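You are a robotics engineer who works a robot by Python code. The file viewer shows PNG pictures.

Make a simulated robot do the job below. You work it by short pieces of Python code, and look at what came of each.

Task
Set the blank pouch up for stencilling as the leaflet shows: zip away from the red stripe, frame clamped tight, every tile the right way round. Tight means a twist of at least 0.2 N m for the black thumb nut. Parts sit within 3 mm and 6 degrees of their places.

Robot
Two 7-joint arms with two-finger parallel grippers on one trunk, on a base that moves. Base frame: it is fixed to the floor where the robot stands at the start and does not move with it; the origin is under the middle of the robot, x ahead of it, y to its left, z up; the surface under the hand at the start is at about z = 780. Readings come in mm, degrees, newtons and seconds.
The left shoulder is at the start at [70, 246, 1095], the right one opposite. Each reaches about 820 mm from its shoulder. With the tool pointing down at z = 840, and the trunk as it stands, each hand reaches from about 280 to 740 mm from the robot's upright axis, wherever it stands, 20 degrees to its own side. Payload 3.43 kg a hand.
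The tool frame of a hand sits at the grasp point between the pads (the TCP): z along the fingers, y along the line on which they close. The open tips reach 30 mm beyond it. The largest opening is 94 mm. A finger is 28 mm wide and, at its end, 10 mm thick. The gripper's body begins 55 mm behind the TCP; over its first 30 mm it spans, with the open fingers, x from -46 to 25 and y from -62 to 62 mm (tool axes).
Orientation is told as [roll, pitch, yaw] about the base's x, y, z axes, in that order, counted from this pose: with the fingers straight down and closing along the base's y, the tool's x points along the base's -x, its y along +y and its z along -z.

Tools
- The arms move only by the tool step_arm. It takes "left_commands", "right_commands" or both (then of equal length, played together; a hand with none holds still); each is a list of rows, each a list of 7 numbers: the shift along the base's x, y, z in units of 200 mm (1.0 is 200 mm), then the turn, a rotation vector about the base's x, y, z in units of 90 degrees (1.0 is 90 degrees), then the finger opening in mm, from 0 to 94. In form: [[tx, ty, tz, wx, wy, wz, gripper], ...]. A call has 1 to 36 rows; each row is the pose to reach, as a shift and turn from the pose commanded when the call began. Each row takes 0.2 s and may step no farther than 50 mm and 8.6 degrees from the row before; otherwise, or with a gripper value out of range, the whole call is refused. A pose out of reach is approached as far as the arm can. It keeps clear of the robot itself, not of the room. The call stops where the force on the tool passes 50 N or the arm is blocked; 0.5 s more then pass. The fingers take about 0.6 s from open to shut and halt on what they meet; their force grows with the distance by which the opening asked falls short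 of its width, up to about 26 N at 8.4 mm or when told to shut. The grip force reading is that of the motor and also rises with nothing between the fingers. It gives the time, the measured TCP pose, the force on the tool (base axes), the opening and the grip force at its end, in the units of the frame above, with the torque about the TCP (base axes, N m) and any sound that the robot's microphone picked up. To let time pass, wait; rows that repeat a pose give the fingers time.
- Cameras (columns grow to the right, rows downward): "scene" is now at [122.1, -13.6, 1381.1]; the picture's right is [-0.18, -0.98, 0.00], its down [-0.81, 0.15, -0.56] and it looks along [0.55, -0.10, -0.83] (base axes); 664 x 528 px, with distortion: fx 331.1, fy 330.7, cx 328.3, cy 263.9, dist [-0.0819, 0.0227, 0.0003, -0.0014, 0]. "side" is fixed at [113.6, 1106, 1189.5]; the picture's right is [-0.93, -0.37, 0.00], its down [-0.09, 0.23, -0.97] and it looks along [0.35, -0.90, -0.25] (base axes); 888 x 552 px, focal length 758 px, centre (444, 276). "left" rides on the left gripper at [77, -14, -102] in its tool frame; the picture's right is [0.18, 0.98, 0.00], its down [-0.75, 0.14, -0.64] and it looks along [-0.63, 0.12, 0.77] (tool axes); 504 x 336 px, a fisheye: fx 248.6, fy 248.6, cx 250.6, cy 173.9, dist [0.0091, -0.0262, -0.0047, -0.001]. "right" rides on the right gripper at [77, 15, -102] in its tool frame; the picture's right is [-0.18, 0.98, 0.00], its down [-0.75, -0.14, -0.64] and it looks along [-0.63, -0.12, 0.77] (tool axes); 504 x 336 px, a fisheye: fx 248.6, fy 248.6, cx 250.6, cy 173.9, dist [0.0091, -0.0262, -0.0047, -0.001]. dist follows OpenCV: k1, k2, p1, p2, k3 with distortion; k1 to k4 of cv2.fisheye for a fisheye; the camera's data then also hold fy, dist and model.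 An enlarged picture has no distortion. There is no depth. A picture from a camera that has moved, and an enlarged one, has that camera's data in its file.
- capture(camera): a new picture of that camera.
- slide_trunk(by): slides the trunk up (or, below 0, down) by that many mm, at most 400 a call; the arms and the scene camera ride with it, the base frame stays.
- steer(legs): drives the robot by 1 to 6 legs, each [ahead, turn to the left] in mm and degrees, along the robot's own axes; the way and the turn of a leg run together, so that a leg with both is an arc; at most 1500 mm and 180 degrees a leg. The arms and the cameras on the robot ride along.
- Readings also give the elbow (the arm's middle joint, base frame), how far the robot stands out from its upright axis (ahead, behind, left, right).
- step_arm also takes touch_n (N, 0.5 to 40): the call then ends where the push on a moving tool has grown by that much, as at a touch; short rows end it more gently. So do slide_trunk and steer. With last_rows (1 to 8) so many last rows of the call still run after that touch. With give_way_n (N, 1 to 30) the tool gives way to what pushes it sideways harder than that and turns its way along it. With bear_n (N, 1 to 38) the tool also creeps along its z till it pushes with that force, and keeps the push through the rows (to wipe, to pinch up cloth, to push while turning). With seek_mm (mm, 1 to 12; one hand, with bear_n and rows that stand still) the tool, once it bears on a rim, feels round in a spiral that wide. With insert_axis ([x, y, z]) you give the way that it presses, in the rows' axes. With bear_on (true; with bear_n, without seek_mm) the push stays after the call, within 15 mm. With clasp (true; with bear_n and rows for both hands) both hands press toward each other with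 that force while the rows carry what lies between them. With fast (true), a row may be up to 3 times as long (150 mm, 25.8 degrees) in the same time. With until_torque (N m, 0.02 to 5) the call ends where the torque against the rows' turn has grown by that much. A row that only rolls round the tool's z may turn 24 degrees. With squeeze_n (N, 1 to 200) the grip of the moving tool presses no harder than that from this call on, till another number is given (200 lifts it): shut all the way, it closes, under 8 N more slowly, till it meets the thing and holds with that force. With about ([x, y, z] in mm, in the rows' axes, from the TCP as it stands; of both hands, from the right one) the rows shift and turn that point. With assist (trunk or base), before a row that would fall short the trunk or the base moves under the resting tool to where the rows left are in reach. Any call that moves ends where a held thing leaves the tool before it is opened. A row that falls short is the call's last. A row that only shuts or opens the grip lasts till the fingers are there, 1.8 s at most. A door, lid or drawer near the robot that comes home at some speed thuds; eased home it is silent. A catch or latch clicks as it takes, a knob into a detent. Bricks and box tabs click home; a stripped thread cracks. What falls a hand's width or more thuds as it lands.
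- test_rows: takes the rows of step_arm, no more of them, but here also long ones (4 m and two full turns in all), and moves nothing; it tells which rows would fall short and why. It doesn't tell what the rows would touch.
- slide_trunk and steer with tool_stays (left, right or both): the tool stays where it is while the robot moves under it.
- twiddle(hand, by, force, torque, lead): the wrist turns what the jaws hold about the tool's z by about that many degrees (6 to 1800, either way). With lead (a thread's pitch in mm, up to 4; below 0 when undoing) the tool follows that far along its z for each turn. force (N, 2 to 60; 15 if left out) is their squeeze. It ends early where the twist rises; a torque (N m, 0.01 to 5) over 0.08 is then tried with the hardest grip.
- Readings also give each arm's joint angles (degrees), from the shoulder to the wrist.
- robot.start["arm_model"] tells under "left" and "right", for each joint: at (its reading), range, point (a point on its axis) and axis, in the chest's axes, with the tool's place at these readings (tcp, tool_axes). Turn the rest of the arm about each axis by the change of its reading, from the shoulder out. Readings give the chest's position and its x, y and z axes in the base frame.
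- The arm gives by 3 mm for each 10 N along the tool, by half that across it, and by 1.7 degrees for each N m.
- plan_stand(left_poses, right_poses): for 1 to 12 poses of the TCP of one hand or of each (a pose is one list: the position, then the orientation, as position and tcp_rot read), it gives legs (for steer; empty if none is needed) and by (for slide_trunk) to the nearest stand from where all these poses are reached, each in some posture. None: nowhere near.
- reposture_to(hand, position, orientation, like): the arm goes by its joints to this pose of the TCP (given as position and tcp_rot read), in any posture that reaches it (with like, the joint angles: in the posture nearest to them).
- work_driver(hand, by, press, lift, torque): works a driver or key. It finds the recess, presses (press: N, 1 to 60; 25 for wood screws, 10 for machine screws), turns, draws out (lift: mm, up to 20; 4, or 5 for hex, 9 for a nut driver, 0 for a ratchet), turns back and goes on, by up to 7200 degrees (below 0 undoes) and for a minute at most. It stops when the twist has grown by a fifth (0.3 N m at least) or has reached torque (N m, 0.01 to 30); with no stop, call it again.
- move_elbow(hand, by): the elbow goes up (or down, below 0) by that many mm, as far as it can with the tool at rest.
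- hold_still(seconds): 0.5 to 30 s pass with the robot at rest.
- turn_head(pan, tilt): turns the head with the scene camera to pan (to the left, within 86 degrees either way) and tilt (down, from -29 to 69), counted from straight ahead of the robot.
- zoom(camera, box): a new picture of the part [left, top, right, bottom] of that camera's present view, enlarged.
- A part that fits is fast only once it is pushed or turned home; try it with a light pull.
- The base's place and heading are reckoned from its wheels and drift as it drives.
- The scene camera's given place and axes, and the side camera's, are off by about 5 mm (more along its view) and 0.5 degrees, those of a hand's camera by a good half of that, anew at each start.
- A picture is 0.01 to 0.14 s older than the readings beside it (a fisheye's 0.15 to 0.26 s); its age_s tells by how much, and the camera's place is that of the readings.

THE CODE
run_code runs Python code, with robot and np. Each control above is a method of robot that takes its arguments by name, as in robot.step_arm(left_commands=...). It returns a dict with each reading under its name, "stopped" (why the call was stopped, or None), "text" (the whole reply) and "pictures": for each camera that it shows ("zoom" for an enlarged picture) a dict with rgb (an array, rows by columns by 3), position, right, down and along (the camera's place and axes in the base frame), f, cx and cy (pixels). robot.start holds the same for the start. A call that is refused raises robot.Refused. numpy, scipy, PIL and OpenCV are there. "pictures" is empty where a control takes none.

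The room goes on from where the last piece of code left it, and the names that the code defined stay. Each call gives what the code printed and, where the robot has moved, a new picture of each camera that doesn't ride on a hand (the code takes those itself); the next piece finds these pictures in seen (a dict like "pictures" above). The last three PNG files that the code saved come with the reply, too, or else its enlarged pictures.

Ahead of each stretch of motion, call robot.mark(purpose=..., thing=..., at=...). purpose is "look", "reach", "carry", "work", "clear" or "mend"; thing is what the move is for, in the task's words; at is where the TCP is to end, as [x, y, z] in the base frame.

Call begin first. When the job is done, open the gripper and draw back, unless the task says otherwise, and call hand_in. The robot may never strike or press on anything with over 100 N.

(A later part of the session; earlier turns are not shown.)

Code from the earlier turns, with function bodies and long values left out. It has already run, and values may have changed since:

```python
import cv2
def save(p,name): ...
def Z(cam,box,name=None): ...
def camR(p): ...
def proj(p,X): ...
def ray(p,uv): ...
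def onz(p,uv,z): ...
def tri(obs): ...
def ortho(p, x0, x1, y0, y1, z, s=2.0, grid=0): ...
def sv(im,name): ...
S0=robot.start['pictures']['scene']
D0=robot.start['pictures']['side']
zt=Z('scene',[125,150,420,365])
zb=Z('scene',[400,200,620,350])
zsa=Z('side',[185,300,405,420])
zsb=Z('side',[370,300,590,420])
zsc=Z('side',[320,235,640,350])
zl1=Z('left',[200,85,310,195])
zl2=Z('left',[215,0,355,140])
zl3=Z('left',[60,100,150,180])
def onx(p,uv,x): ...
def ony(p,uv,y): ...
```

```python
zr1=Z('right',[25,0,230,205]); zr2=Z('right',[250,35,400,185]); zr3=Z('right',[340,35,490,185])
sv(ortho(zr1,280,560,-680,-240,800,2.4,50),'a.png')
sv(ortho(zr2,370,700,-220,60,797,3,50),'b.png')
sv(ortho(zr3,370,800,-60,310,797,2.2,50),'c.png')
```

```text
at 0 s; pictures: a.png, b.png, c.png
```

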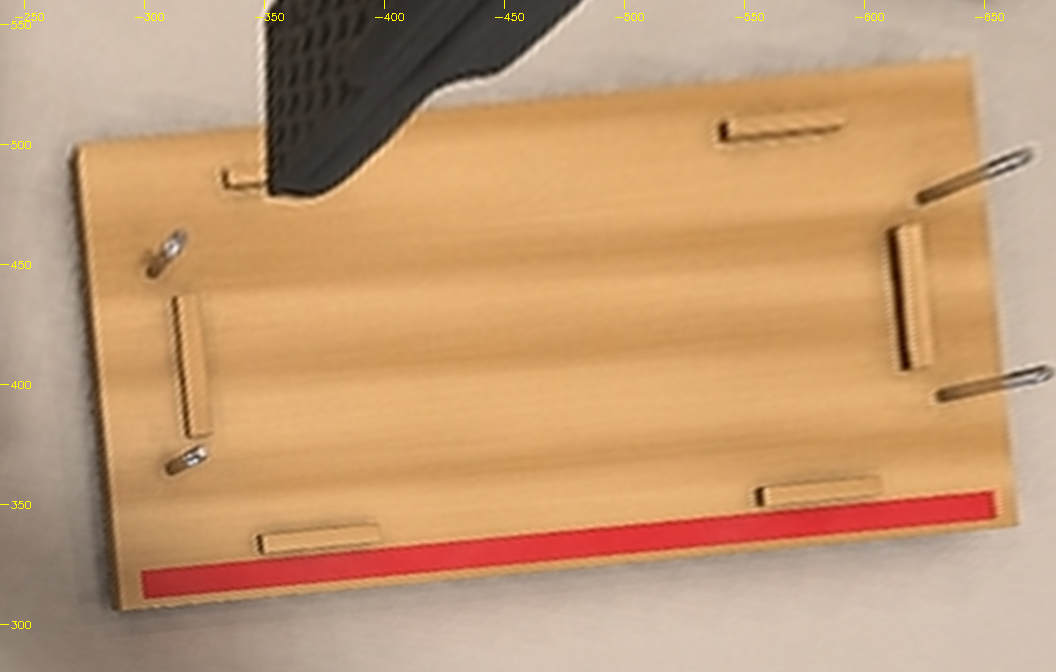

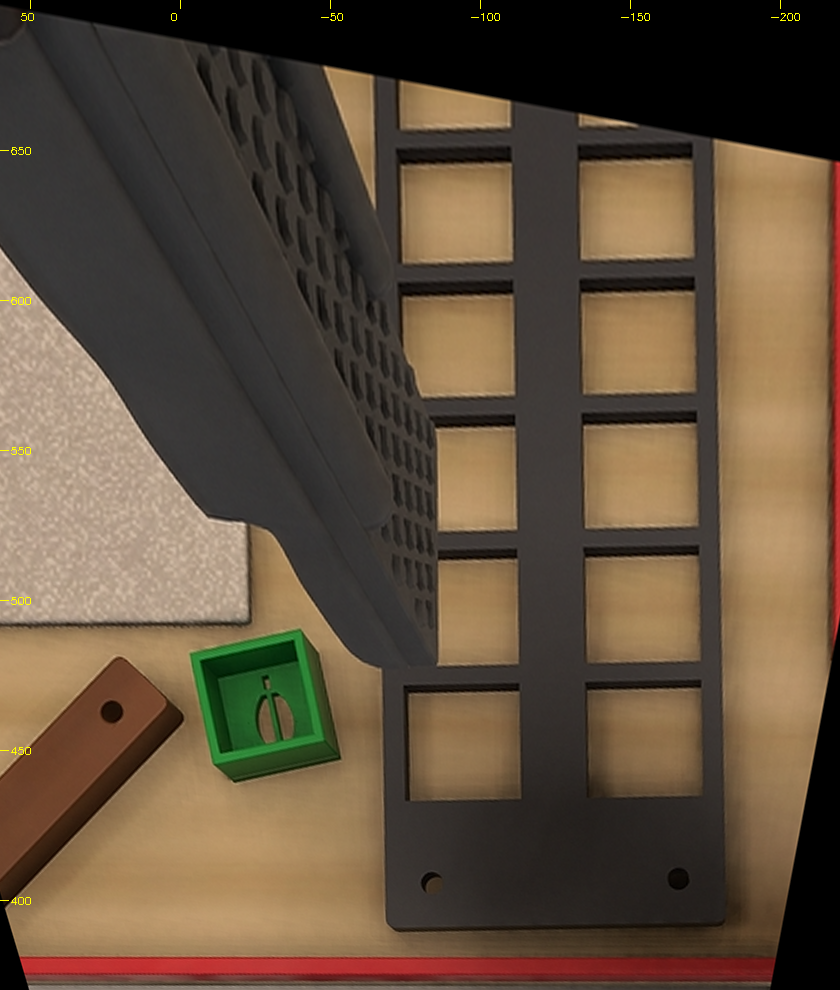

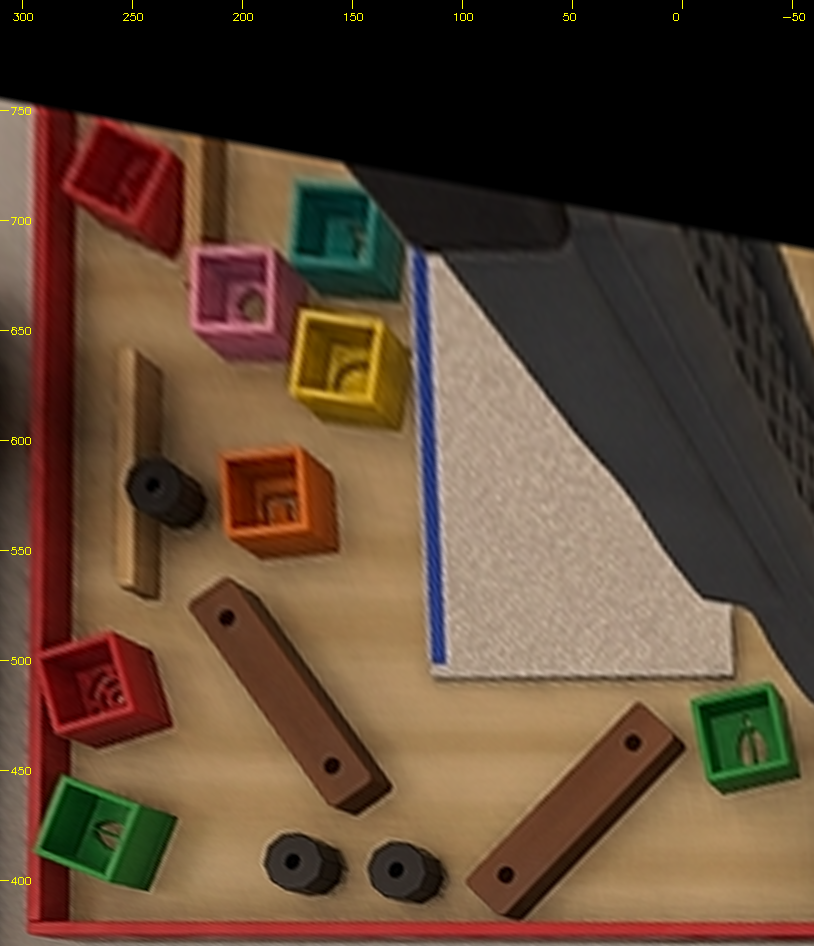

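```python
from scipy.spatial.transform import Rotation as Rot
from scipy.optimize import least_squares
from scipy import ndimage as ndi
import time
CAL={c:np.zeros(6) for c in ('scene','side','left','right')}   # [dx,dy,dz (mm), rx,ry,rz (deg)] in camera axes
def fix(p,d=None):
    d=CAL[p['cam']] if d is None else d
    R=camR(p); U,_,Vt=np.linalg.svd(R); R=U@Vt
    q=dict(p); q['position']=np.asarray(p['position'],float)+d[:3]@R
    R2=Rot.from_rotvec(np.radians(d[3:])).as_matrix().T@R
    q['right'],q['down'],q['along']=R2; return q
def cap(cam):
    p=robot.capture(camera=cam)['pictures'][cam]; p['cam']=cam; return p
def view(cam,pts,full=None,margin=6,minw=None):
    full=full or cap(cam)
    H,W=full['rgb'].shape[:2]
    uv=proj(fix(full),np.asarray(pts,float).reshape(-1,3))
    lo=uv.min(0)-margin; hi=uv.max(0)+margin
    c=(lo+hi)/2; h=np.maximum((hi-lo)/2,(minw or W/6)/2*np.array([1,0.6]))
    lo=np.clip(c-h,0,[W-8,H-8]); hi=np.clip(c+h,[8,8],[W,H])
    p=Z(cam,[lo[0],lo[1],hi[0],hi[1]]); p['cam']=cam; return p
def boxpts(x0,x1,y0,y1,z0=790,z1=810):
    return [(x,y,z) for x in (x0,x1) for y in (y0,y1) for z in (z0,z1)]
F0={c:cap(c) for c in CAL}
regs={'frameN':(385,570,-185,-60),'frameF':(570,755,-185,-55),'bar1':(425,545,135,235),'bar2':(380,485,0,105),'pouchN':(485,640,-50,130),'pouchF':(640,790,-50,130),
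      'jigL':(295,520,-440,-265,800,840),'jigR':(320,540,-665,-500,800,840),'tiles':(550,730,120,230),'leftN':(390,530,230,310),'farL':(690,830,140,310),'farR':(745,830,-190,-20)}
V0={}
t=time.time()
for k,b in regs.items():
    for c in CAL:
        uv=proj(F0[c],np.mean(boxpts(*b),0)); H,W=F0[c]['rgb'].shape[:2]
        if 5<uv[0]<W-5 and 5<uv[1]<H-5:
            try: V0[k,c]=view(c,boxpts(*b),F0[c])
            except Exception as e: print(k,c,e)
print(time.time()-t,len(V0))
def montage(ims,cols=4,w=330,labels=None):
    T=[]
    for i,im in enumerate(ims):
        s=w/max(im.shape[:2]); t=cv2.resize(im,None,fx=s,fy=s,interpolation=cv2.INTER_AREA); o=np.zeros((w,w,3),np.uint8); o[:t.shape[0],:t.shape[1]]=t[:w,:w]
        if labels: cv2.putText(o,str(labels[i]),(4,14),0,0.45,(255,255,0),1)
        T.append(o)
    while len(T)%cols: T.append(np.zeros((w,w,3),np.uint8))
    return np.vstack([np.hstack(T[i:i+cols]) for i in range(0,len(T),cols)])
ks=list(V0); 
sv(montage([V0[k]['rgb'] for k in ks[:24]],6,230,ks[:24]),'a.png'); sv(montage([V0[k]['rgb'] for k in ks[24:]],6,230,ks[24:]),'b.png')
```

```text
40.274152517318726 45
at 0 s; pictures: a.png, b.png
```

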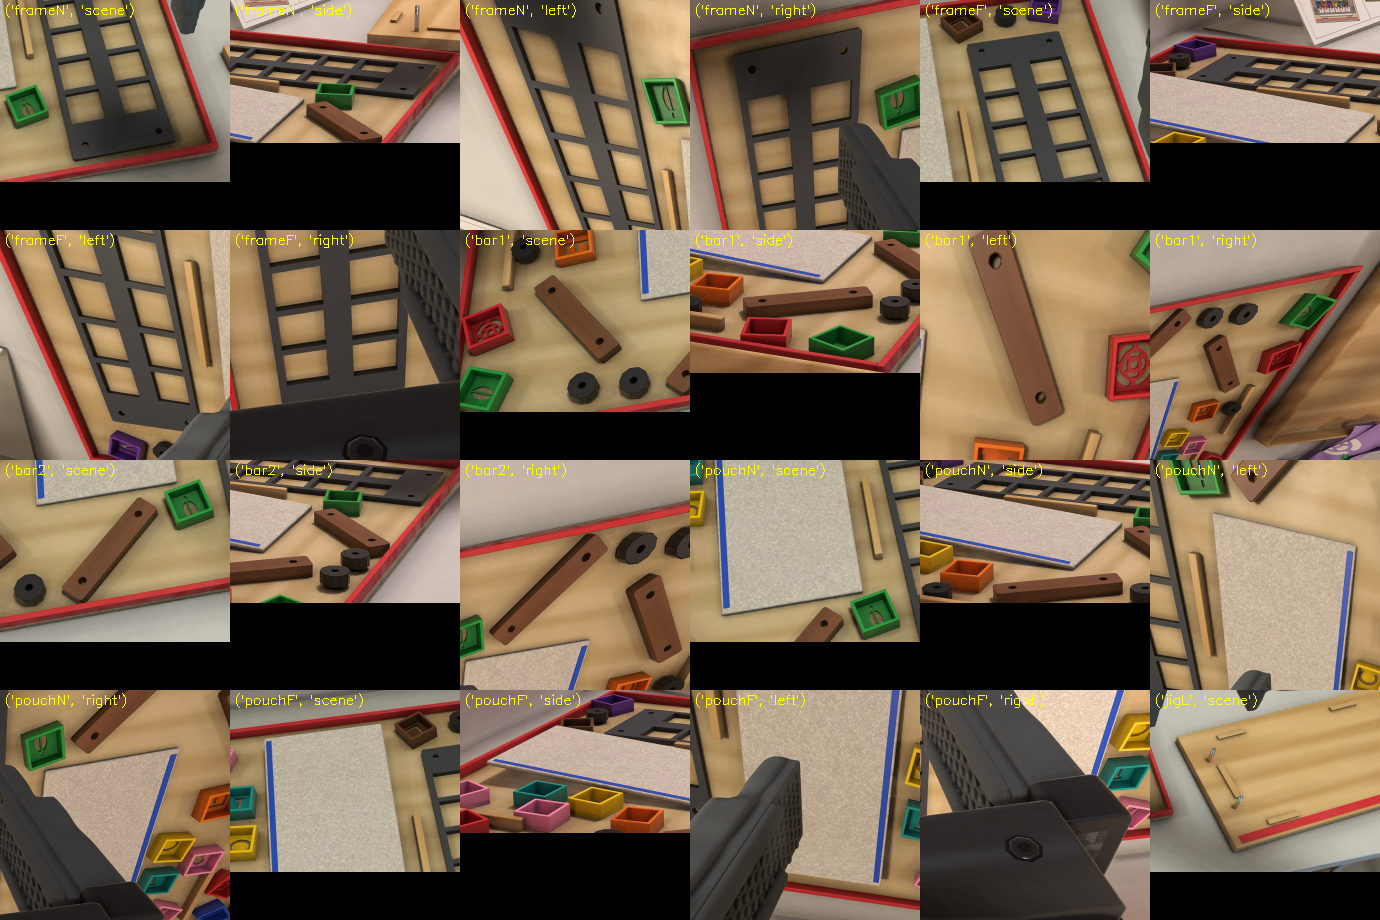

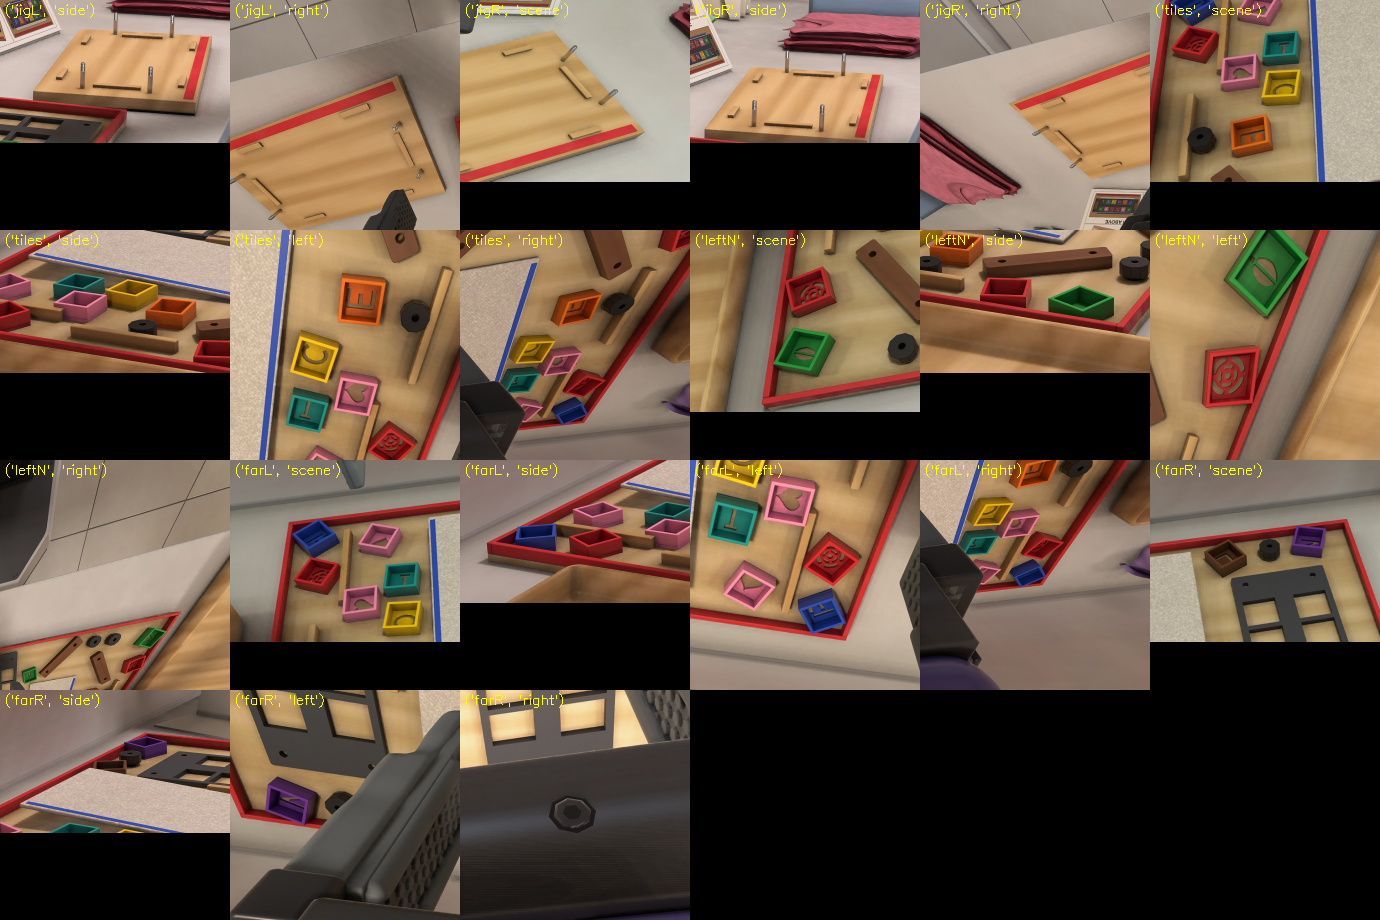

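```python
for p,c in [(zt,'scene'),(zb,'scene'),(zsa,'side'),(zsb,'side'),(zsc,'side'),(zl1,'left'),(zl2,'left'),(zl3,'left'),(zr1,'right'),(zr2,'right'),(zr3,'right')]: p['cam']=c
def oc(p,x1,y1,z,s): return lambda c,r:(p,proj(p,[x1-r/s,y1-c/s,z]))
l2=oc(zl2,640,320,793,3.5); l3=oc(zl3,830,0,793,4); r2=oc(zr2,700,60,797,3); r3=oc(zr3,800,310,797,2.2); r1=oc(zr1,560,-240,800,2.4); l1=oc(zl1,830,320,793,4)
OBS={'fnl':[(zt,(474,371)),(zsb,(700,120)),r2(432,884)],'fnr':[(zt,(563,355)),(zsb,(746,66)),r2(678,878)],
'ffl':[(zt,(413,120)),(zsa,(742,45)),l3(341,378)],'ffr':[(zt,(485,111)),(zsc,(188,272)),l3(679,375)],
'b1a':[(zt,(143,315)),(zsb,(156,313)),l2(397,396),r3(227,617)],'b1b':[(zt,(198,369)),(zsb,(393,291)),l2(568,639),r3(332,766)],
'b2a':[(zt,(350,335)),(zsb,(491,168)),r2(112,711)],'b2b':[(zt,(289,406)),(zsb,(597,235)),r3(506,874)],
'n1':[(zt,(176,420)),(zsb,(503,314)),r3(292,861)],'n2':[(zt,(232,414)),(zsb,(555,269)),r3(396,869)],'n3':[(zt,(111,268)),(zsa,(708,313)),l2(286,181),r3(152,485)],
'zip':[(zt,(241,319)),(zsb,(303,252)),l2(714,465),r3(431,664)],
'trayFL':[(zt,(76,107)),(zsa,(20,288)),l1(96,0)],
'teal':[(zt,(180,154)),(zsa,(464,202)),l1(599,398)],'yel':[(zt,(221,219)),(zsa,(750,205)),l1(741,815)],
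'rs1':[(zb,(159,405)),(zsc,(824,273)),r1(142,572)],'rs2':[(zb,(166,420)),(zsc,(840,274)),r1(145,598)],'rs3':[(zb,(598,276)),(zsc,(854,161)),r1(993,491)],'rs4':[(zb,(610,289)),(zsc,(869,162)),r1(996,516)],
'snl':[(zb,(166,322)),(zsc,(765,215)),r1(203,450)],'sfl':[(zb,(108,222)),(zsc,(644,208)),r1(181,235)],'sfr':[(zb,(490,125)),(zsc,(703,119)),r1(1027,153)],'snr':[(zb,(568,210)),(zsc,(804,124)),r1(1048,372)]}
names=list(OBS); cams=list(CAL)
SIG={'scene':np.array([3,3,5,.35,.35,.35]),'side':np.array([3,3,5,.35,.35,.35]),'left':np.array([1.7,1.7,2.5,.2,.2,.2]),'right':np.array([1.7,1.7,2.5,.2,.2,.2])}
X0=np.array([tri(OBS[n])[0] for n in names])
def res(v,det=False):
    d={c:v[6*i:6*i+6] for i,c in enumerate(cams)}; X=v[24:].reshape(-1,3); out=[]
    for n,x in zip(names,X):
        for p,uv in OBS[n]:
            q=fix(p,d[p['cam']]); e=np.cross(x-q['position'],ray(q,uv))@camR(q).T; out+=list(e/0.6)
            if det and np.linalg.norm(e)>1: print(n,p['cam'],e)
    for c in cams: out+=list(d[c]/SIG[c])
    return np.array(out)
s=least_squares(res,np.r_[np.zeros(24),X0.ravel()],loss='soft_l1')
np.set_printoptions(precision=2)
for i,c in enumerate(cams): CAL[c]=s.x[6*i:6*i+6].copy(); print(c,CAL[c])
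res(s.x,True)
PT=dict(zip(names,s.x[24:].reshape(-1,3)))
for n in names: print(n,PT[n])
for a,b in [('fnl','fnr'),('ffl','ffr'),('fnl','ffl'),('fnr','ffr'),('b1a','b1b'),('b2a','b2b'),('snl','sfl'),('snr','sfr'),('snl','snr'),('sfl','sfr')]: print(a,b,np.linalg.norm(PT[a]-PT[b]))
```

```text
scene [ 0.44 -3.52  3.76 -0.38  0.25  0.41]
side [-0.24  1.97  1.53 -0.07 -0.28 -0.01]
left [ 0.86 -1.35 -0.13  0.01  0.49 -0.03]
right [-0.29  0.95 -1.89 -0.18 -0.04  0.32]
ffr scene [-1.22  0.03  0.05]
ffr side [ 0.46 -1.25  0.06]
b1b scene [0.97 1.82 0.12]
trayFL left [ 0.67  1.2  -0.17]
teal scene [ 0.09 -1.89 -0.28]
teal left [-0.49 -1.36 -0.18]
yel scene [1.43 0.71 0.53]
yel left [-0.14  2.72  0.88]
fnl [408.44 -82.57 794.04]
fnr [ 409.49 -165.62  793.69]
ffl [734.47 -79.49 791.73]
ffr [ 735.6  -163.74  791.2 ]
b1a [523.82 209.26 798.32]
b1b [455.53 160.28 798.83]
b2a [464.9   22.46 799.16]
b2b [404.93  80.93 799.21]
n1 [410.16 175.53 802.18]
n2 [406.27 128.53 802.34]
n3 [582.65 240.54 801.2 ]
zip [505.17 120.24 792.55]
trayFL [824.31 298.76 797.19]
teal [720.59 175.57 802.75]
yel [621.05 136.27 801.29]
rs1 [ 322.07 -299.89  797.98]
rs2 [ 311.23 -300.62  798.09]
rs3 [ 354.63 -656.39  798.88]
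rs4 [ 343.37 -658.05  798.59]
snl [ 366.25 -312.66  831.56]
sfl [ 449.81 -305.04  830.92]
sfr [ 479.1  -629.86  830.79]
snr [ 395.13 -636.11  831.57]
fnl fnr 83.05042276810207
ffl ffr 84.26370200135649
fnl ffl 326.0550348731808
fnr ffr 326.12327658904553
b1a b1b 84.03873726508539
b2a b2b 83.75363748886059
snl sfl 83.90599905388451
snr sfr 84.2093644918114
snl snr 324.7350223895023
sfl sfr 326.136600719119
at 0 s; pictures: none, as the robot has not moved
```

```python
lib=r'''
def Rz(a):
    a=np.radians(a); return np.array([[np.cos(a),-np.sin(a),0],[np.sin(a),np.cos(a),0],[0,0,1]])
def Rx(a): return Rot.from_euler('x',a,degrees=True).as_matrix()
def Ry(a): return Rot.from_euler('y',a,degrees=True).as_matrix()
def rect(cx,cy,a,b): return np.array([[cx-a/2,cy-b/2],[cx+a/2,cy-b/2],[cx+a/2,cy+b/2],[cx-a/2,cy+b/2]])
def circ(cx,cy,r,n=12,ph=0):
    t=np.arange(n)*2*np.pi/n+np.radians(ph); return np.c_[cx+r*np.cos(t),cy+r*np.sin(t)]
# a model: f(P)-> (R,t,[prisms]); prism=(poly ccw, z0, z1, kind, n per edge) kind: 'sil' outline, 'hole' through-window outline, 'top' top edges, 'topocc' only occluding top edges, 'holeocc'
def topo(m,P,cam):
    R,t,pr=m(P); c=(np.asarray(cam)-t)@R; T=[]
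    for k,(poly,z0,z1,kind,n) in enumerate(pr):
        N=len(poly); e=np.roll(poly,-1,0)-poly; nrm=np.c_[e[:,1],-e[:,0]]; face=((c[:2]-poly)*nrm).sum(1)>0
        if kind.startswith('hole'): face=~face
        for i in range(N):
            L=np.linalg.norm(e[i]); ni=n if n>0 else max(2,int(L/-n))
            mg=min(0.3,2.5/L) if L>6 else 0.5
            ss=np.linspace(mg,1-mg,ni) if L>6 else [0.5]
            if kind in('sil','hole'): lv=[0 if face[i] else 1]
            elif kind=='top': lv=[1]
            elif kind=='all': lv=[0,1] if face[i] else [1]
            elif kind=='bot': lv=[0] if face[i] else []
            else: lv=[] if face[i] else [1]
            for l in lv:
                for s in ss: T.append((k,i,(i+1)%N,s,l,l))
            if kind in('sil','all') and z1-z0>8 and face[i]!=face[i-1]:
                for s in (0.25,0.5,0.75): T.append((k,i,i,s,0,1))
    return np.array(T,float).reshape(-1,6)
def samp(m,P,T):
    R,t,pr=m(P); off=np.cumsum([0]+[len(q[0]) for q in pr]); V=np.vstack([q[0] for q in pr]); zz=np.array([[q[1],q[2]] for q in pr])
    k=T[:,0].astype(int); A=np.c_[V[off[k]+T[:,1].astype(int)],zz[k,T[:,4].astype(int)]]; B=np.c_[V[off[k]+T[:,2].astype(int)],zz[k,T[:,5].astype(int)]]
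    return (A+(B-A)*T[:,3:4])@R.T+t,(B-A)@R.T
def smooth(p):
    if 'sm' not in p: p['sm']=ndi.gaussian_filter(np.sqrt(p['rgb'].astype(np.float32)/255)*255,(1,1,0))
    return p['sm']
def camof(p,P):
    c=p['cam']; q=fix(p,np.array([P['%s%d'%(c,i)] for i in range(6)]))
    for key in p.get('nuis',()):
        d=np.array([P.get('%s_%d'%(key,i),0.) for i in range(6)]); Rm=Rot.from_rotvec(np.radians(d[3:])).as_matrix(); o=np.asarray(p['piv'].get(key,(0,0,0)),float)
        q['position']=Rm@(q['position']-o)+o+d[:3]
        for a in('right','down','along'): q[a]=Rm@q[a]
    return q
def assoc(p,m,P,win,thr=3.0):
    q=camof(p,P); T=topo(m,P,q['position'])
    if len(T)==0: return None
    X,D=samp(m,P,T); D=D/np.linalg.norm(D,axis=1)[:,None]; dep=(X-q['position'])@q['along']
    uv=proj(q,X); tg=proj(q,X+D*0.5)-uv; tg/=np.linalg.norm(tg,axis=1)[:,None]+1e-9; n=np.c_[-tg[:,1],tg[:,0]]
    # px per mm across the edge
    v=X-q['position']; w=np.cross(v,D); w/=np.linalg.norm(w,axis=1)[:,None]+1e-9; ppm=np.abs(((proj(q,X+w*0.5)-uv)*n).sum(1))*2
    H,W=p['rgb'].shape[:2]; r=np.maximum(win*ppm,1.5)
    ok=(dep>20)&(uv[:,0]>r+4)&(uv[:,0]<W-r-5)&(uv[:,1]>r+4)&(uv[:,1]<H-r-5)
    if 'mask' in p and ok.any():
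        ii=np.clip(uv.round().astype(int),0,[W-1,H-1]); ok&=~p['mask'][ii[:,1],ii[:,0]]
    if not ok.any(): return None
    T,uv,tg,n,ppm,r=T[ok],uv[ok],tg[ok],n[ok],ppm[ok],r[ok]
    K=int(np.ceil(r.max()*2))+2; s=np.arange(-K,K+1)*0.5; im=smooth(p); prof=0
    for a in(-2,-1,0,1,2):
        g=(uv[:,None]+n[:,None]*s[None,:,None]+tg[:,None]*a).astype(np.float32); prof=prof+cv2.remap(im,g[...,0],g[...,1],cv2.INTER_LINEAR,borderMode=cv2.BORDER_REPLICATE)/5
    G=np.linalg.norm(prof[:,2:]-prof[:,:-2],axis=2); s=s[1:-1]
    pk=np.zeros_like(G,bool); pk[:,1:-1]=(G[:,1:-1]>=G[:,2:])&(G[:,1:-1]>=G[:,:-2])
    sc=G*pk*(np.abs(s)[None]<=r[:,None])*np.exp(-0.5*(s[None]/r[:,None])**2); j=np.clip(sc.argmax(1),1,len(s)-2); i=np.arange(len(j))
    a,b,c=G[i,j-1],G[i,j],G[i,j+1]; o=s[j]+0.5*np.clip(0.5*(a-c)/np.minimum(a-2*b+c,-1e-6),-.5,.5); ok=sc[i,j]>thr
    if ok.sum()<2: return None
    return dict(p=p,m=m,T=T[ok],uv=(uv+n*o[:,None])[ok],n=n[ok],ppm=ppm[ok])
def fit(pairs,P,free,wins=(2,1.2,0.7),sig=0.25,prior=None,verbose=True,thr=3.0):
    # free: name -> prior sigma
    P=dict(P); ks=list(free); sg=np.array([free[k] for k in ks],float); x0=np.array([(prior or {}).get(k,P.get(k,0.)) for k in ks],float)
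    for k in ks: P.setdefault(k,0.)
    for win in wins:
        A=[a for a in (assoc(p,m,P,win,thr) for p,m in pairs) if a]
        def parts(Q):
            cs={}; out=[]
            for a in A:
                if id(a['p']) not in cs: cs[id(a['p'])]=camof(a['p'],Q)
                out.append(((proj(cs[id(a['p'])],samp(a['m'],Q,a['T'])[0])-a['uv'])*a['n']).sum(1)/a['ppm'])
            return out
        x=np.array([P[k] for k in ks],float)
        f=lambda x:np.concatenate(parts({**P,**dict(zip(ks,x))}))
        r0=f(x); J=np.stack([(f(x+np.eye(len(x))[i]*1e-2)-r0)/1e-2 for i in range(len(x))],1)
        sc=np.concatenate([np.maximum(sig,0.7/a['ppm'])*a['p'].get('w',1) for a in A]); c=np.maximum(sc,win/3); dx=np.zeros(len(x))
        for it in range(15):
            r=r0+J@dx; w=1/(1+(r/c)**2)**(1 if it<5 else 2)/sc**2/4
            Hh=J.T@(J*w[:,None])+np.diag(1/sg**2); dx=np.linalg.solve(Hh,-J.T@(w*r0)-(x-x0)/sg**2)
        P.update(zip(ks,x+dx))
    rr=parts(P); r=np.concatenate(rr); sd=dict(zip(ks,np.sqrt(np.diag(np.linalg.inv(Hh)))))
    if verbose:
        print('n',len(r),'median|r| %.2f'%np.median(np.abs(r)),'inl %.2f'%np.mean(np.abs(r)<0.35))
        print('  '.join('%s=%.2f(%.2f)'%(k,P[k],sd[k]) for k in ks if verbose>1 or '_' not in k))
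    return P
def overlay(p,ms,P,up=2,col=(0,255,255)):
    q=camof(p,P); im=cv2.resize(p['rgb'],None,fx=up,fy=up,interpolation=cv2.INTER_CUBIC)
    for m in ms:
        T=topo(m,P,q['position'])
        if len(T)==0: continue
        X,_=samp(m,P,T); ok=(X-q['position'])@q['along']>10
        for u in (proj(q,X[ok])+0.5)*up-0.5:
            if abs(u).max()<5000: cv2.circle(im,(int(round(u[0]*8)),int(round(u[1]*8))),10,col,-1,cv2.LINE_AA,3)
    return im
def pose6(P,n,z):
    return Rz(P[n+'a'])@Ry(P.get(n+'p',0))@Rx(P.get(n+'r',0)),np.array([P[n+'x'],P[n+'y'],P.get(n+'z',z)])
def m_frame(P):
    R,t=pose6(P,'F',P['zf']); h=P['Ft']; pr=[(rect(0,0,P['FL'],P['FW']),0,h,'sil',-12)]
    for i in range(6):
        for s in(-1,1): pr.append((rect((i-2.5)*P['Fpi']+P['Fox'],s*P['Fro']+P['Foy'],P['Fw'],P['Fw']),0,h,'hole',4))
    for a in(-1,1):
        for b in(-1,1): pr.append((circ(a*P['HL']/2,b*P['HW']/2,P['Fhr']/np.cos(np.pi/12)),0,h,'top',1))
    return R,t,pr
def m_bar(n):
    def m(P):
        R,t=pose6(P,n,P['zf']); h=P['Bt']
        return R,t,[(rect(0,0,P['BL'],P['BW']),0,h,'sil',-5)]+[(circ(a*P['HW']/2,0,P['Bhr']/np.cos(np.pi/12)),0,h,'top',1) for a in(-1,1)]
    return m
def m_tile(n):
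    def m(P):
        R,t=pose6(P,n,P['zf']); h=P['Th']; s=P['Ts']
        return R,t,[(rect(0,0,s,s),0,h,'all',6),(rect(0,0,s-2*P['Tw'],s-2*P['Tw']),0,h,'top',5)]
    return m
def m_nut(n):
    def m(P):
        R,t=pose6(P,n,P['zf'])
        return R,t,[(circ(0,0,P['Nr'],10),P['Nc'],P['Nh'],'sil',2),(circ(0,0,P['Nhr']/np.cos(np.pi/12)),0,P['Nh'],'top',1)]
    return m
def m_slat(n):
    def m(P):
        R,t=pose6(P,n,P['zf']); return R,t,[(rect(0,0,P['SL'],P['SW']),0,P['Sh'],'all',-6)]
    return m
def m_pouch(P):
    R,t=pose6(P,'U',0); return R,t,[(rect(0,0,P['UL'],P['UW']),-P['Ut']/2,P['Ut']/2,'sil',-8),(rect(0,P['Zy'],P['ZL'],P['ZW']),0,P['Ut']/2,'top',-8)]
def m_jig(P):   # x: away from the stripe, y: to the left; origin on the board's top between the studs
    R,t=pose6(P,'J',0); pr=[(rect(P['Jox'],0,P['JW'],P['JL']),-P['Jt'],0,'sil',-10),(rect(P['Rx'],0,P['RW'],P['RL']),0,0.1,'top',-8)]
    return R,t,pr
def m_ribs(P):
    R,t=pose6(P,'J',0); pr=[]; w=P['Kw']
    for s in(-1,1):
        pr.append((rect(P['Kox'],s*(P['KL']+w)/2,P['Kl2'],w),0,P['Kh'],'all',-6))
        for a in(-1,1): pr.append((rect(P['Kox']+a*(P['KW']+w)/2,s*P['Ky'],w,P['Kl']),0,P['Kh'],'all',-6))
    return R,t,pr
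def m_studs(P):
    R,t=pose6(P,'J',0)
    return R,t,[(circ(a*P['HW']/2,b*P['HL']/2,P['Dr'],24),P.get('Dlo',0),P['Dh'],'stud',1) for a in(-1,1) for b in(-1,1)]
_topo=topo
def topo(m,P,cam):
    R,t,pr=m(P)
    if pr[0][3]!='stud': return _topo(m,P,cam)
    c=(np.asarray(cam)-t)@R; T=[]
    for k,(poly,z0,z1,kind,n) in enumerate(pr):
        e=np.roll(poly,-1,0)-poly; face=((c[:2]-poly)*np.c_[e[:,1],-e[:,0]]).sum(1)>0
        for i in range(len(poly)):
            if face[i]!=face[i-1]:
                for s in np.linspace(.12,.85,8): T.append((k,i,i,s,0,1))
    return np.array(T,float).reshape(-1,6)
'''
open('lib.py','w').write(lib); exec(lib)
P={}
for c in CAL:
    for i in range(6): P['%s%d'%(c,i)]=CAL[c][i]
P.update(zf=786.5,Fx=572,Fy=-122.8,Fa=0.5,Ft=6,FL=356,FW=113,Fpi=46,Fox=0,Foy=0,Fro=30.5,Fw=39,HL=326,HW=84,Fhr=3.5,
 B1x=489.7,B1y=184.8,B1a=35.6,B2x=434.9,B2y=51.7,B2a=-44.3,Bt=12,BL=115,BW=23,Bhr=3.6)
ms=[m_frame,m_bar('B1'),m_bar('B2')]
sv(montage([overlay(V0[k],ms,P) for k in [('frameN','right'),('frameF','scene'),('bar1','left'),('frameN','side')]],2,700),'a.png')
for k in [('tiles','scene'),('farL','scene'),('leftN','scene'),('farR','scene')]: pass
Zs=view('scene',boxpts(380,830,-220,300),F0['scene'])
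sv(ortho(fix(Zs),370,840,-230,310,802.5,2,20),'b.png')
```

```text
at 0 s; pictures: a.png, b.png
```

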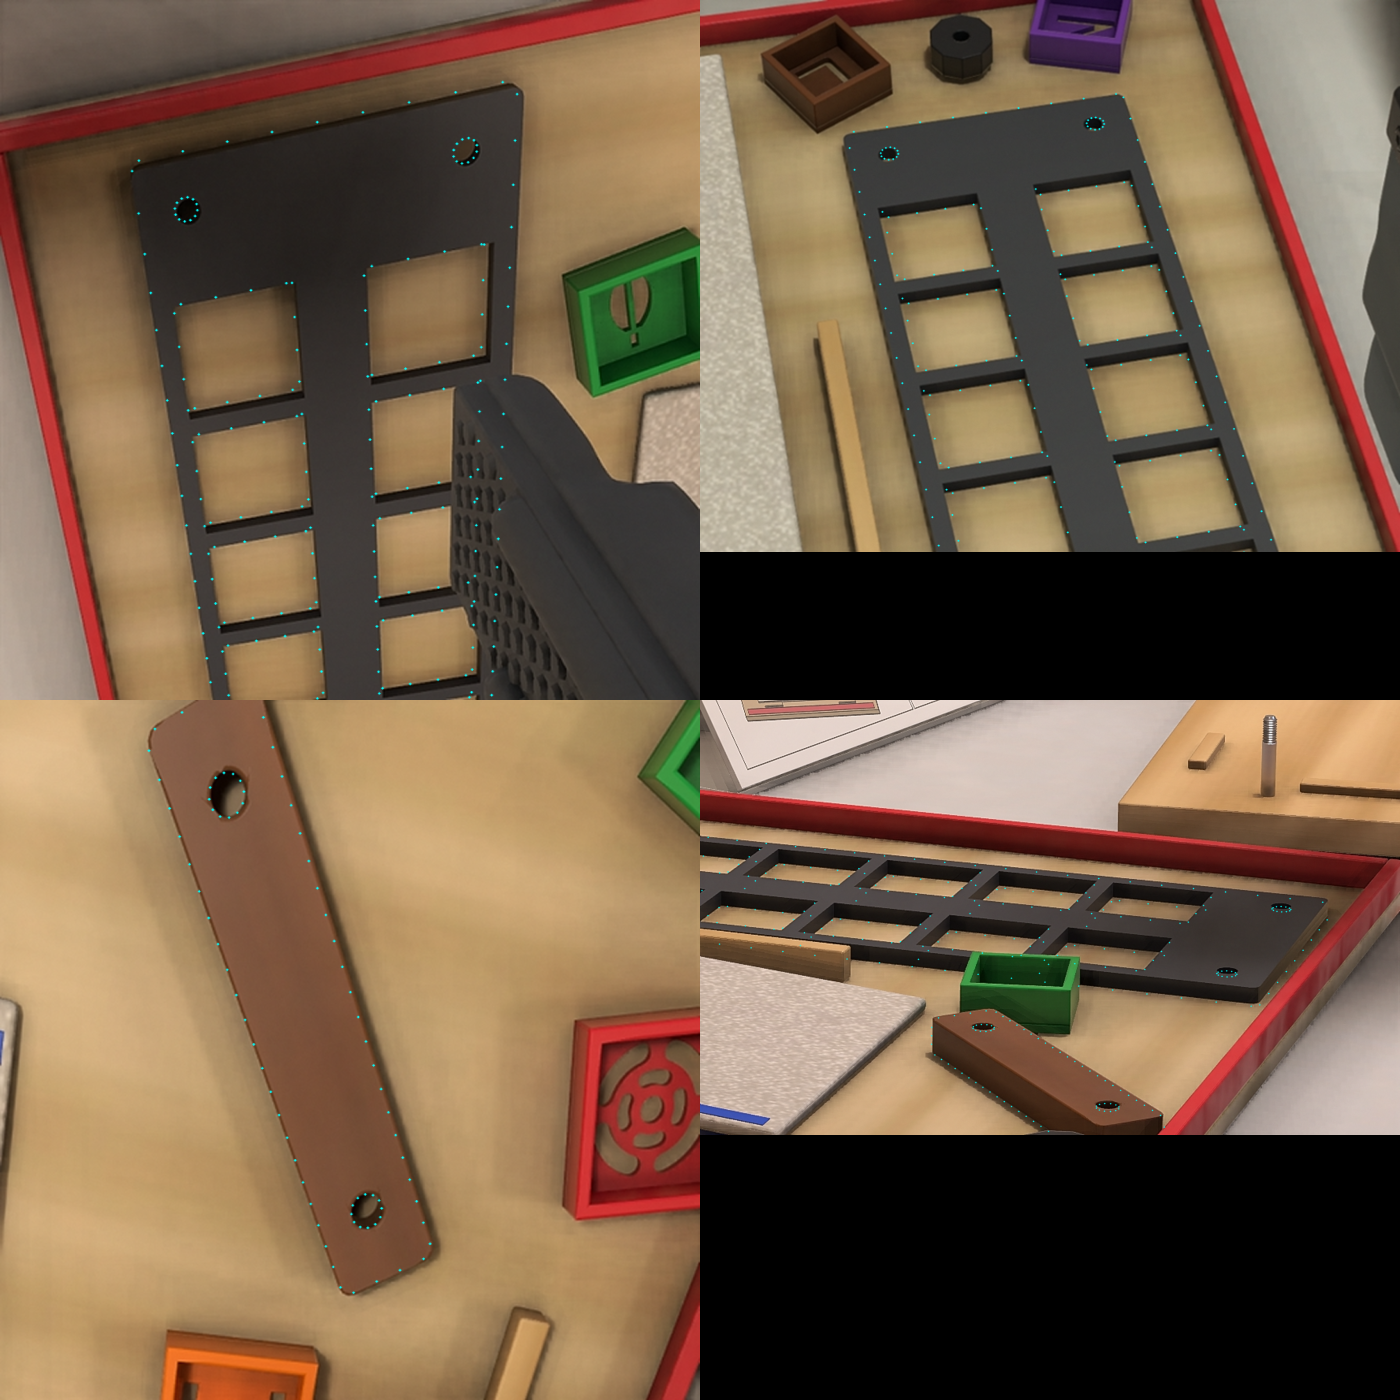

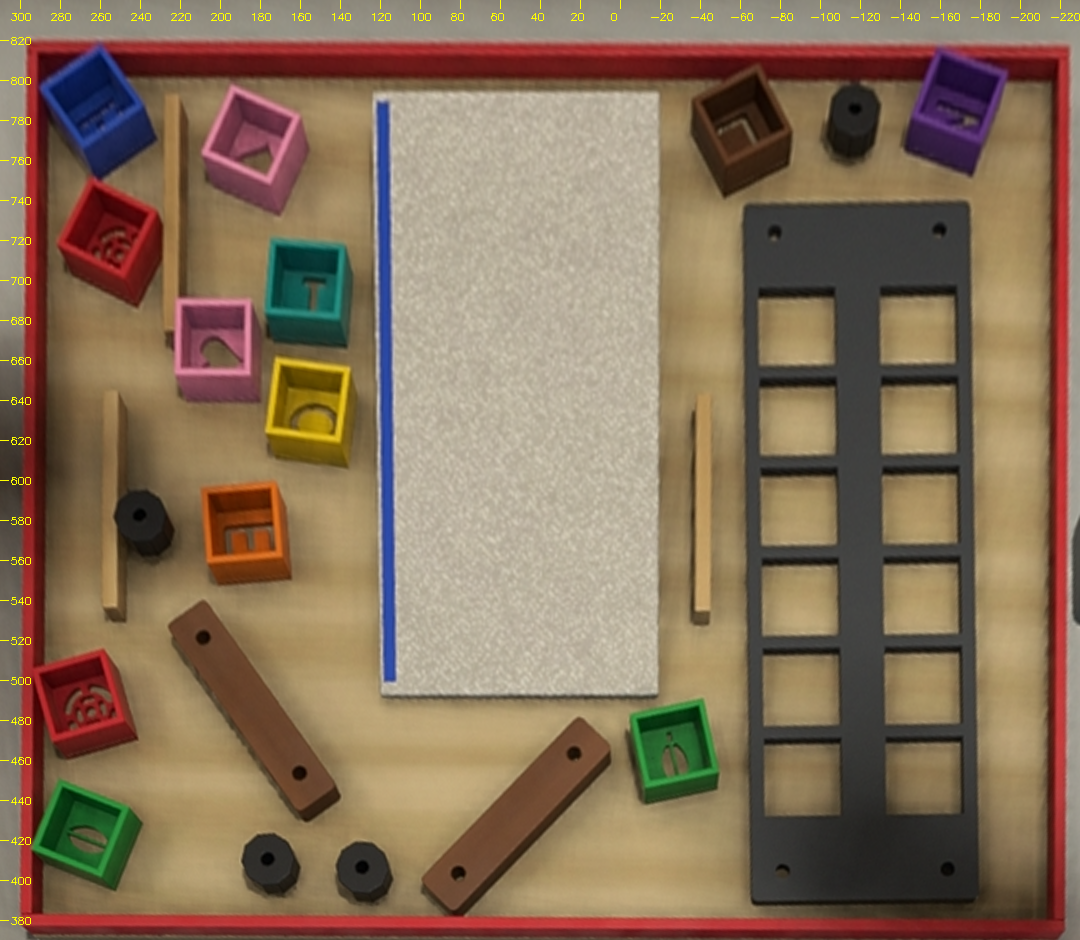

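```python
r=robot.capture(camera='left'); print(r['text']); print(r.keys())
MT={'left':np.array([76.9,-14.5,-101.8]),'right':np.array([76.9,14.5,-101.8])}
MR={}
for h in MT:
    A=np.array(robot.start['arm_model'][h]['tool_axes'],float)   # rows: tool axes in chest
    U,_,Vt=np.linalg.svd(camR(F0[h])@A.T); MR[h]=U@Vt; print(h,np.round(MR[h],4).tolist())
def toolpose(p):
    h=p['cam']; U,_,Vt=np.linalg.svd(camR(p)); R=(U@Vt).T@MR[h]     # columns: tool axes in base
    return np.asarray(p['position'],float)-R@MT[h],R
def addmask(p,gap,pose=None,grow=2.5):
    t,R=pose or toolpose(p); q=fix(p); H,W=p['rgb'].shape[:2]; M=p['mask'].astype(np.uint8) if 'mask' in p else np.zeros((H,W),np.uint8); g=grow
    bs=[(-46,25+g,-62-g,62+g,-90,-55+g)]
    for s in(-1,1):
        a,b=sorted([s*(gap/2-g),s*(gap/2+10+g)]); bs.append((-14-g,14+g,a,b,0,30+g))
        a,b=sorted([s*(gap/2-g),s*(gap/2+15+g)]); bs.append((-15-g,15+g,a,b,-55,6+g))
    for b in bs:
        X=np.array(boxpts(*b),float)@R.T+t; X=X[(X-q['position'])@q['along']>3]
        if len(X)>2: cv2.fillConvexPoly(M,cv2.convexHull(np.clip(proj(q,X),-20000,20000).astype(np.int32)),1)
    p['mask']=M>0; return p
for (k,c),p in V0.items():
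    if c in MT: addmask(p,94)
TI={'blue':(792,265.5,37.5),'red1':(726.5,255.5,-25.5),'pink1':(773,183.5,-22.5),'teal':(701,156.5,-2.5),'pink2':(672,203,-1),'yellow':(640,156,-5.5),'orange':(579,189,5),'red2':(492.5,271.5,14),'green1':(425.5,269,-22),'green2':(468,-26.5,10),'brown':(783,-61,27),'purple':(793,-171,-17)}
for n,v in TI.items(): P[n+'x'],P[n+'y'],P[n+'a']=v
P.update(Ts=37.8,Th=16,Tw=2.4,SL=112,SW=7,Sh=12,S1x=590,S1y=-41.5,S1a=0,S2x=590,S2y=254.5,S2a=0,S3x=735,S3y=224,S3a=0)
camfree={'%s%d'%(c,i):SIG[c][i] for c in CAL for i in range(6)}; camprior={k:0. for k in camfree}
pairs=[(V0[k,c],m_frame) for k in('frameN','frameF') for c in CAL if (k,c) in V0]+[(V0[k,c],m_bar(n)) for k,n in(('bar1','B1'),('bar2','B2')) for c in CAL if (k,c) in V0]
grp={'tiles':['teal','pink2','yellow','orange'],'leftN':['red2','green1'],'farL':['blue','red1','pink1'],'farR':['brown','purple'],'frameN':['green2']}
pairs+=[(V0[k,c],m_tile(n)) for k,ns in grp.items() for n in ns for c in CAL if (k,c) in V0 and (k,c) not in[('farR','right')]]
free={k:3 for k in 'zf Fx Fy Fa Ft FL FW Fpi Fox Foy Fro Fw HL HW Fhr B1x B1y B1a B2x B2y B2a Bt BL BW Bhr Ts Th Tw'.split()}
free.update({n+a:3 for n in TI for a in 'xya'}); 
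t=time.time(); P=fit(pairs,P,{**free,**camfree},prior=camprior,wins=(2,1.5,1.0,0.7)); print(time.time()-t)
sv(montage([overlay(V0[k],[m_tile(n) for n in TI]+[m_frame],P) for k in [('tiles','left'),('farL','scene'),('tiles','side'),('farR','scene')]],2,700),'a.png')
```

```text
taken
dict_keys(['stopped', 'text', 'taken', 'pictures'])
left [[0.1834, 0.983, -0.0013], [-0.7531, 0.1396, -0.6429], [-0.6318, 0.1189, 0.7659]]
right [[-0.184, 0.9829, 0.0006], [-0.7539, -0.1407, -0.6418], [-0.6308, -0.1186, 0.7669]]
n 4247 median|r| 0.06 inl 0.95
zf=787.67(1.32)  Fx=571.95(0.76)  Fy=-122.50(0.79)  Fa=0.64(0.09)  Ft=5.86(0.07)  FL=354.73(0.78)  FW=115.73(0.29)  Fpi=45.83(0.10)  Fox=0.02(0.09)  Foy=-0.03(0.07)  Fro=30.89(0.08)  Fw=39.40(0.11)  HL=324.86(0.71)  HW=83.72(0.21)  Fhr=3.58(0.07)  B1x=490.02(0.67)  B1y=185.15(0.67)  B1a=35.31(0.11)  B2x=435.36(0.71)  B2y=52.10(0.65)  B2a=-44.12(0.12)  Bt=11.87(0.08)  BL=115.31(0.32)  BW=23.82(0.10)  Bhr=3.62(0.06)  Ts=37.86(0.09)  Th=15.85(0.06)  Tw=3.02(0.04)  bluex=792.51(0.87)  bluey=263.69(0.83)  bluea=35.06(0.31)  red1x=726.64(0.79)  red1y=256.07(0.78)  red1a=-26.53(0.34)  pink1x=773.15(0.82)  pink1y=184.11(0.76)  pink1a=-23.90(0.36)  tealx=700.84(0.74)  tealy=157.04(0.70)  teala=-4.55(0.34)  pink2x=671.76(0.72)  pink2y=203.05(0.71)  pink2a=-0.58(0.32)  yellowx=640.19(0.69)  yellowy=155.62(0.67)  yellowa=-7.54(0.30)  orangex=579.14(0.67)  orangey=188.73(0.67)  orangea=4.77(0.27)  red2x=492.74(0.69)  red2y=270.48(0.74)  red2a=16.00(0.27)  green1x=426.40(0.73)  green1y=269.49(0.76)  green1a=-21.74(0.29)  green2x=468.33(0.72)  green2y=-27.43(0.69)  green2a=11.93(0.26)  brownx=782.63(0.88)  browny=-61.80(0.82)  browna=26.84(0.39)  purplex=792.14(0.95)  purpley=-170.25(0.94)  purplea=-20.64(0.37)  scene0=1.46(0.97)  scene1=-2.17(0.96)  scene2=3.63(1.52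)  scene3=-0.25(0.04)  scene4=0.18(0.06)  scene5=0.50(0.07)  side0=0.67(1.67)  side1=2.68(1.24)  side2=3.13(2.42)  side3=-0.01(0.01)  side4=-0.32(0.08)  side5=0.26(0.02)  left0=3.34(0.71)  left1=-0.71(0.88)  left2=1.20(1.11)  left3=0.10(0.04)  left4=0.23(0.06)  left5=-0.19(0.07)  right0=-2.08(0.96)  right1=0.93(0.96)  right2=-2.19(1.23)  right3=-0.22(0.05)  right4=0.08(0.06)  right5=0.44(0.07)
9.262027263641357
at 0 s; pictures: a.png
```

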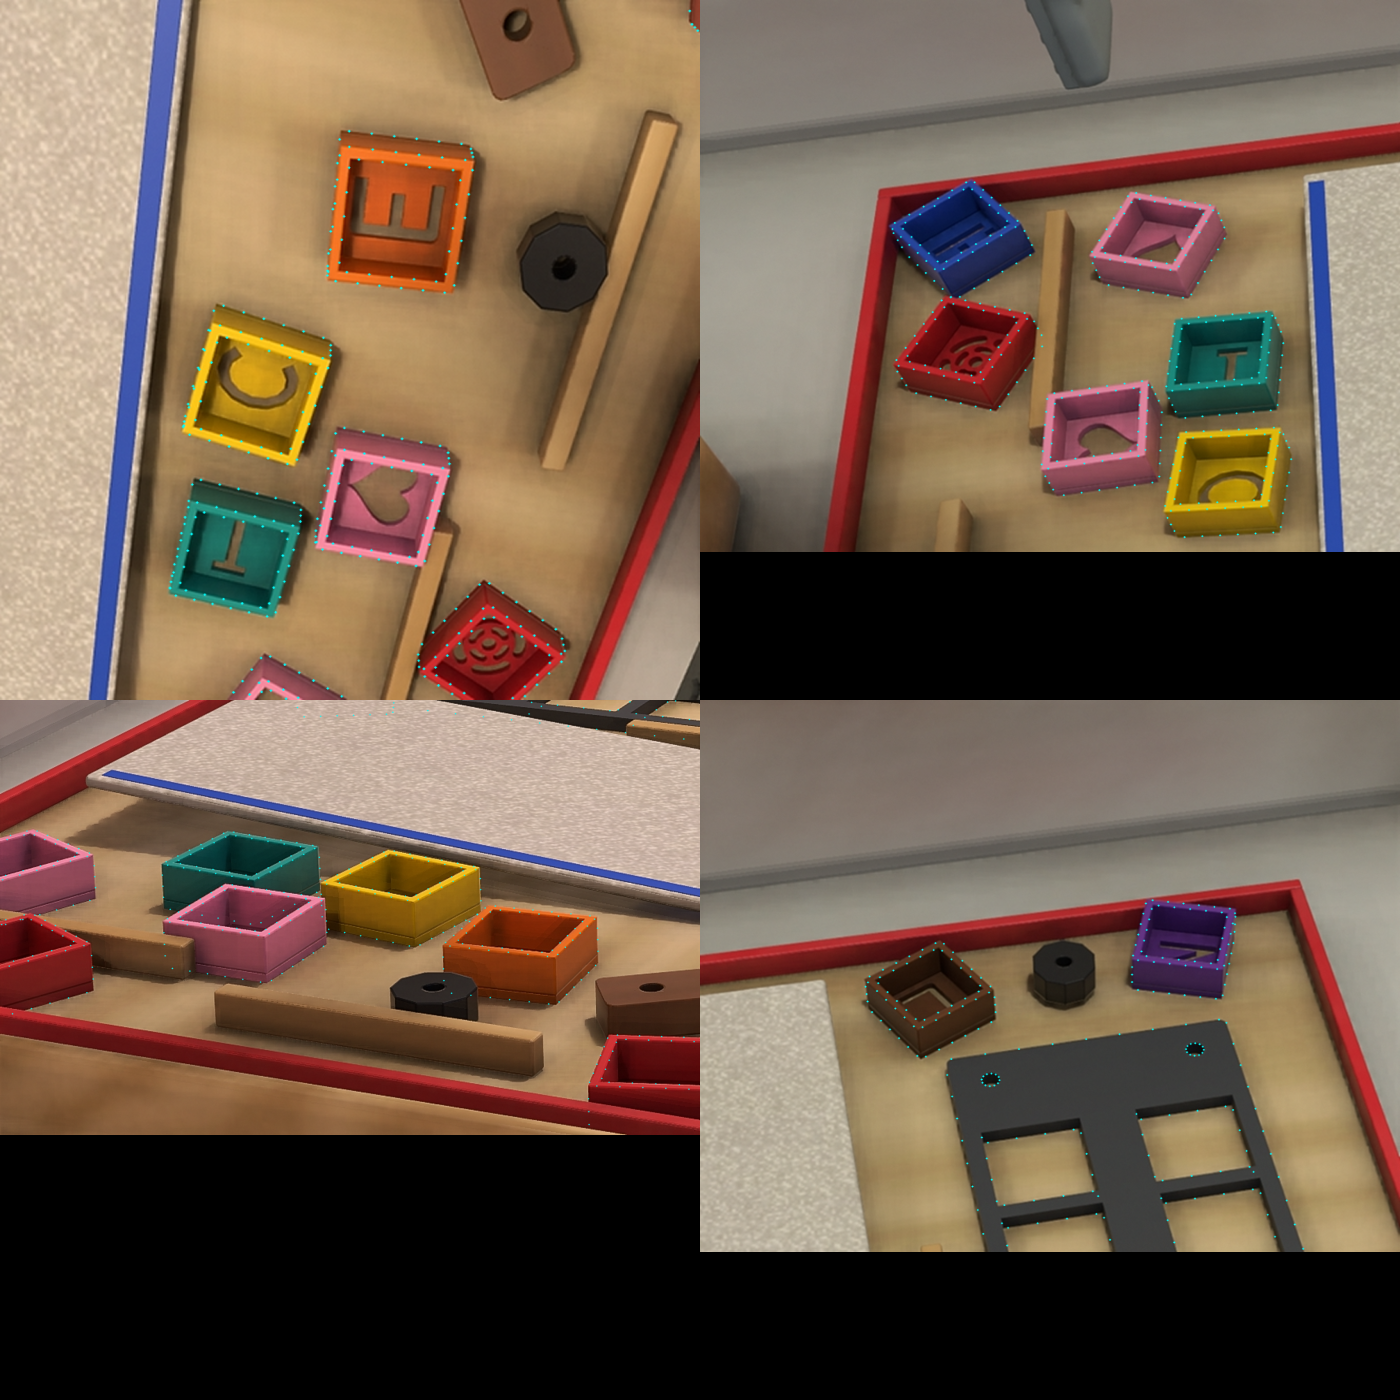

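```python
def synccal():
    for c in CAL: CAL[c]=np.array([P['%s%d'%(c,i)] for i in range(6)])
P.update(HL=326,HW=84,Fpi=46,Fro=31,FW=116,FL=356,Ts=38,Th=16,Tw=3,Ft=6,Bt=12,Fox=0,Foy=0)
for k in 'HL HW Fpi Fro FW FL Ts Th Tw Ft Bt Fox Foy'.split(): free.pop(k)
P=fit(pairs,P,{**free,**camfree},prior=camprior,wins=(1.5,1.0,0.7),verbose=False); synccal(); print(P['zf'],P['Fw'],P['Fhr'],P['BL'],P['BW'],CAL)
OB2={'pnl':[(zt,(241,324)),(zsb,(315,264))],'pnr':[(zt,(388,301)),(zsb,(441,148))],'pfl':[(zt,(230,100)),(zsa,(397,126))],'pfr':[(zt,(354,86)),(zsa,(578,32))],
 'bnl':[(zb,(149,431)),(zsc,(846,279))],'bfl':[(zb,(32,197)),(zsc,(556,256))],'bnr':[(zb,(622,291)),(zsc,(874,162))],'bfr':[(zb,(445,96)),(zsc,(638,149))]}
for n,o in {**OBS,**OB2}.items(): PT[n]=tri([(fix(p),uv) for p,uv in o])[0]
for n in list(OB2)+['n1','n2','n3','zip','rs1','rs2','rs3','rs4','snl','sfl','sfr','snr']: print(n,PT[n])
JV=[V0[k] for k in V0 if k[0] in('jigL','jigR')]
sv(ortho(fix(V0['jigL','scene']),290,530,-480,-260,798,4,20),'a.png'); sv(ortho(fix(V0['jigR','scene']),310,550,-690,-470,798,4,20),'b.png')
Z('side',[535,255,625,300],'c.png');
```

```text
786.7957337531668 39.62546312435244 3.585668367623265 115.70309082213876 23.867555159385535 {'scene': array([ 2.04, -1.65,  1.73, -0.25,  0.19,  0.52]), 'side': array([ 0.32,  3.05, -0.9 , -0.01, -0.3 ,  0.27]), 'left': array([ 3.54, -0.45,  0.46,  0.1 ,  0.22, -0.17]), 'right': array([-3.26,  0.68, -3.06, -0.22,  0.08,  0.47])}
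pnl [501.04 121.34 789.14]
pnr [499.65 -18.24 790.12]
pfl [787.23 120.22 809.95]
pfr [784.95 -20.47 809.81]
bnl [ 304.66 -286.97  797.73]
bfl [ 503.25 -274.5   797.85]
bnr [ 339.39 -670.22  795.21]
bfr [ 538.44 -654.75  794.24]
n1 [410.01 175.89 801.72]
n2 [406.11 128.67 801.76]
n3 [583.09 240.77 801.64]
zip [505.49 120.31 792.32]
rs1 [ 321.39 -301.91  796.26]
rs2 [ 310.51 -302.63  796.32]
rs3 [ 353.73 -659.45  797.08]
rs4 [ 342.39 -661.06  796.76]
snl [ 365.65 -314.86  830.09]
sfl [ 449.52 -307.18  829.89]
sfr [ 478.37 -632.69  829.71]
snr [ 394.21 -639.11  830.1 ]
at 0 s; pictures: a.png, b.png, c.png
```

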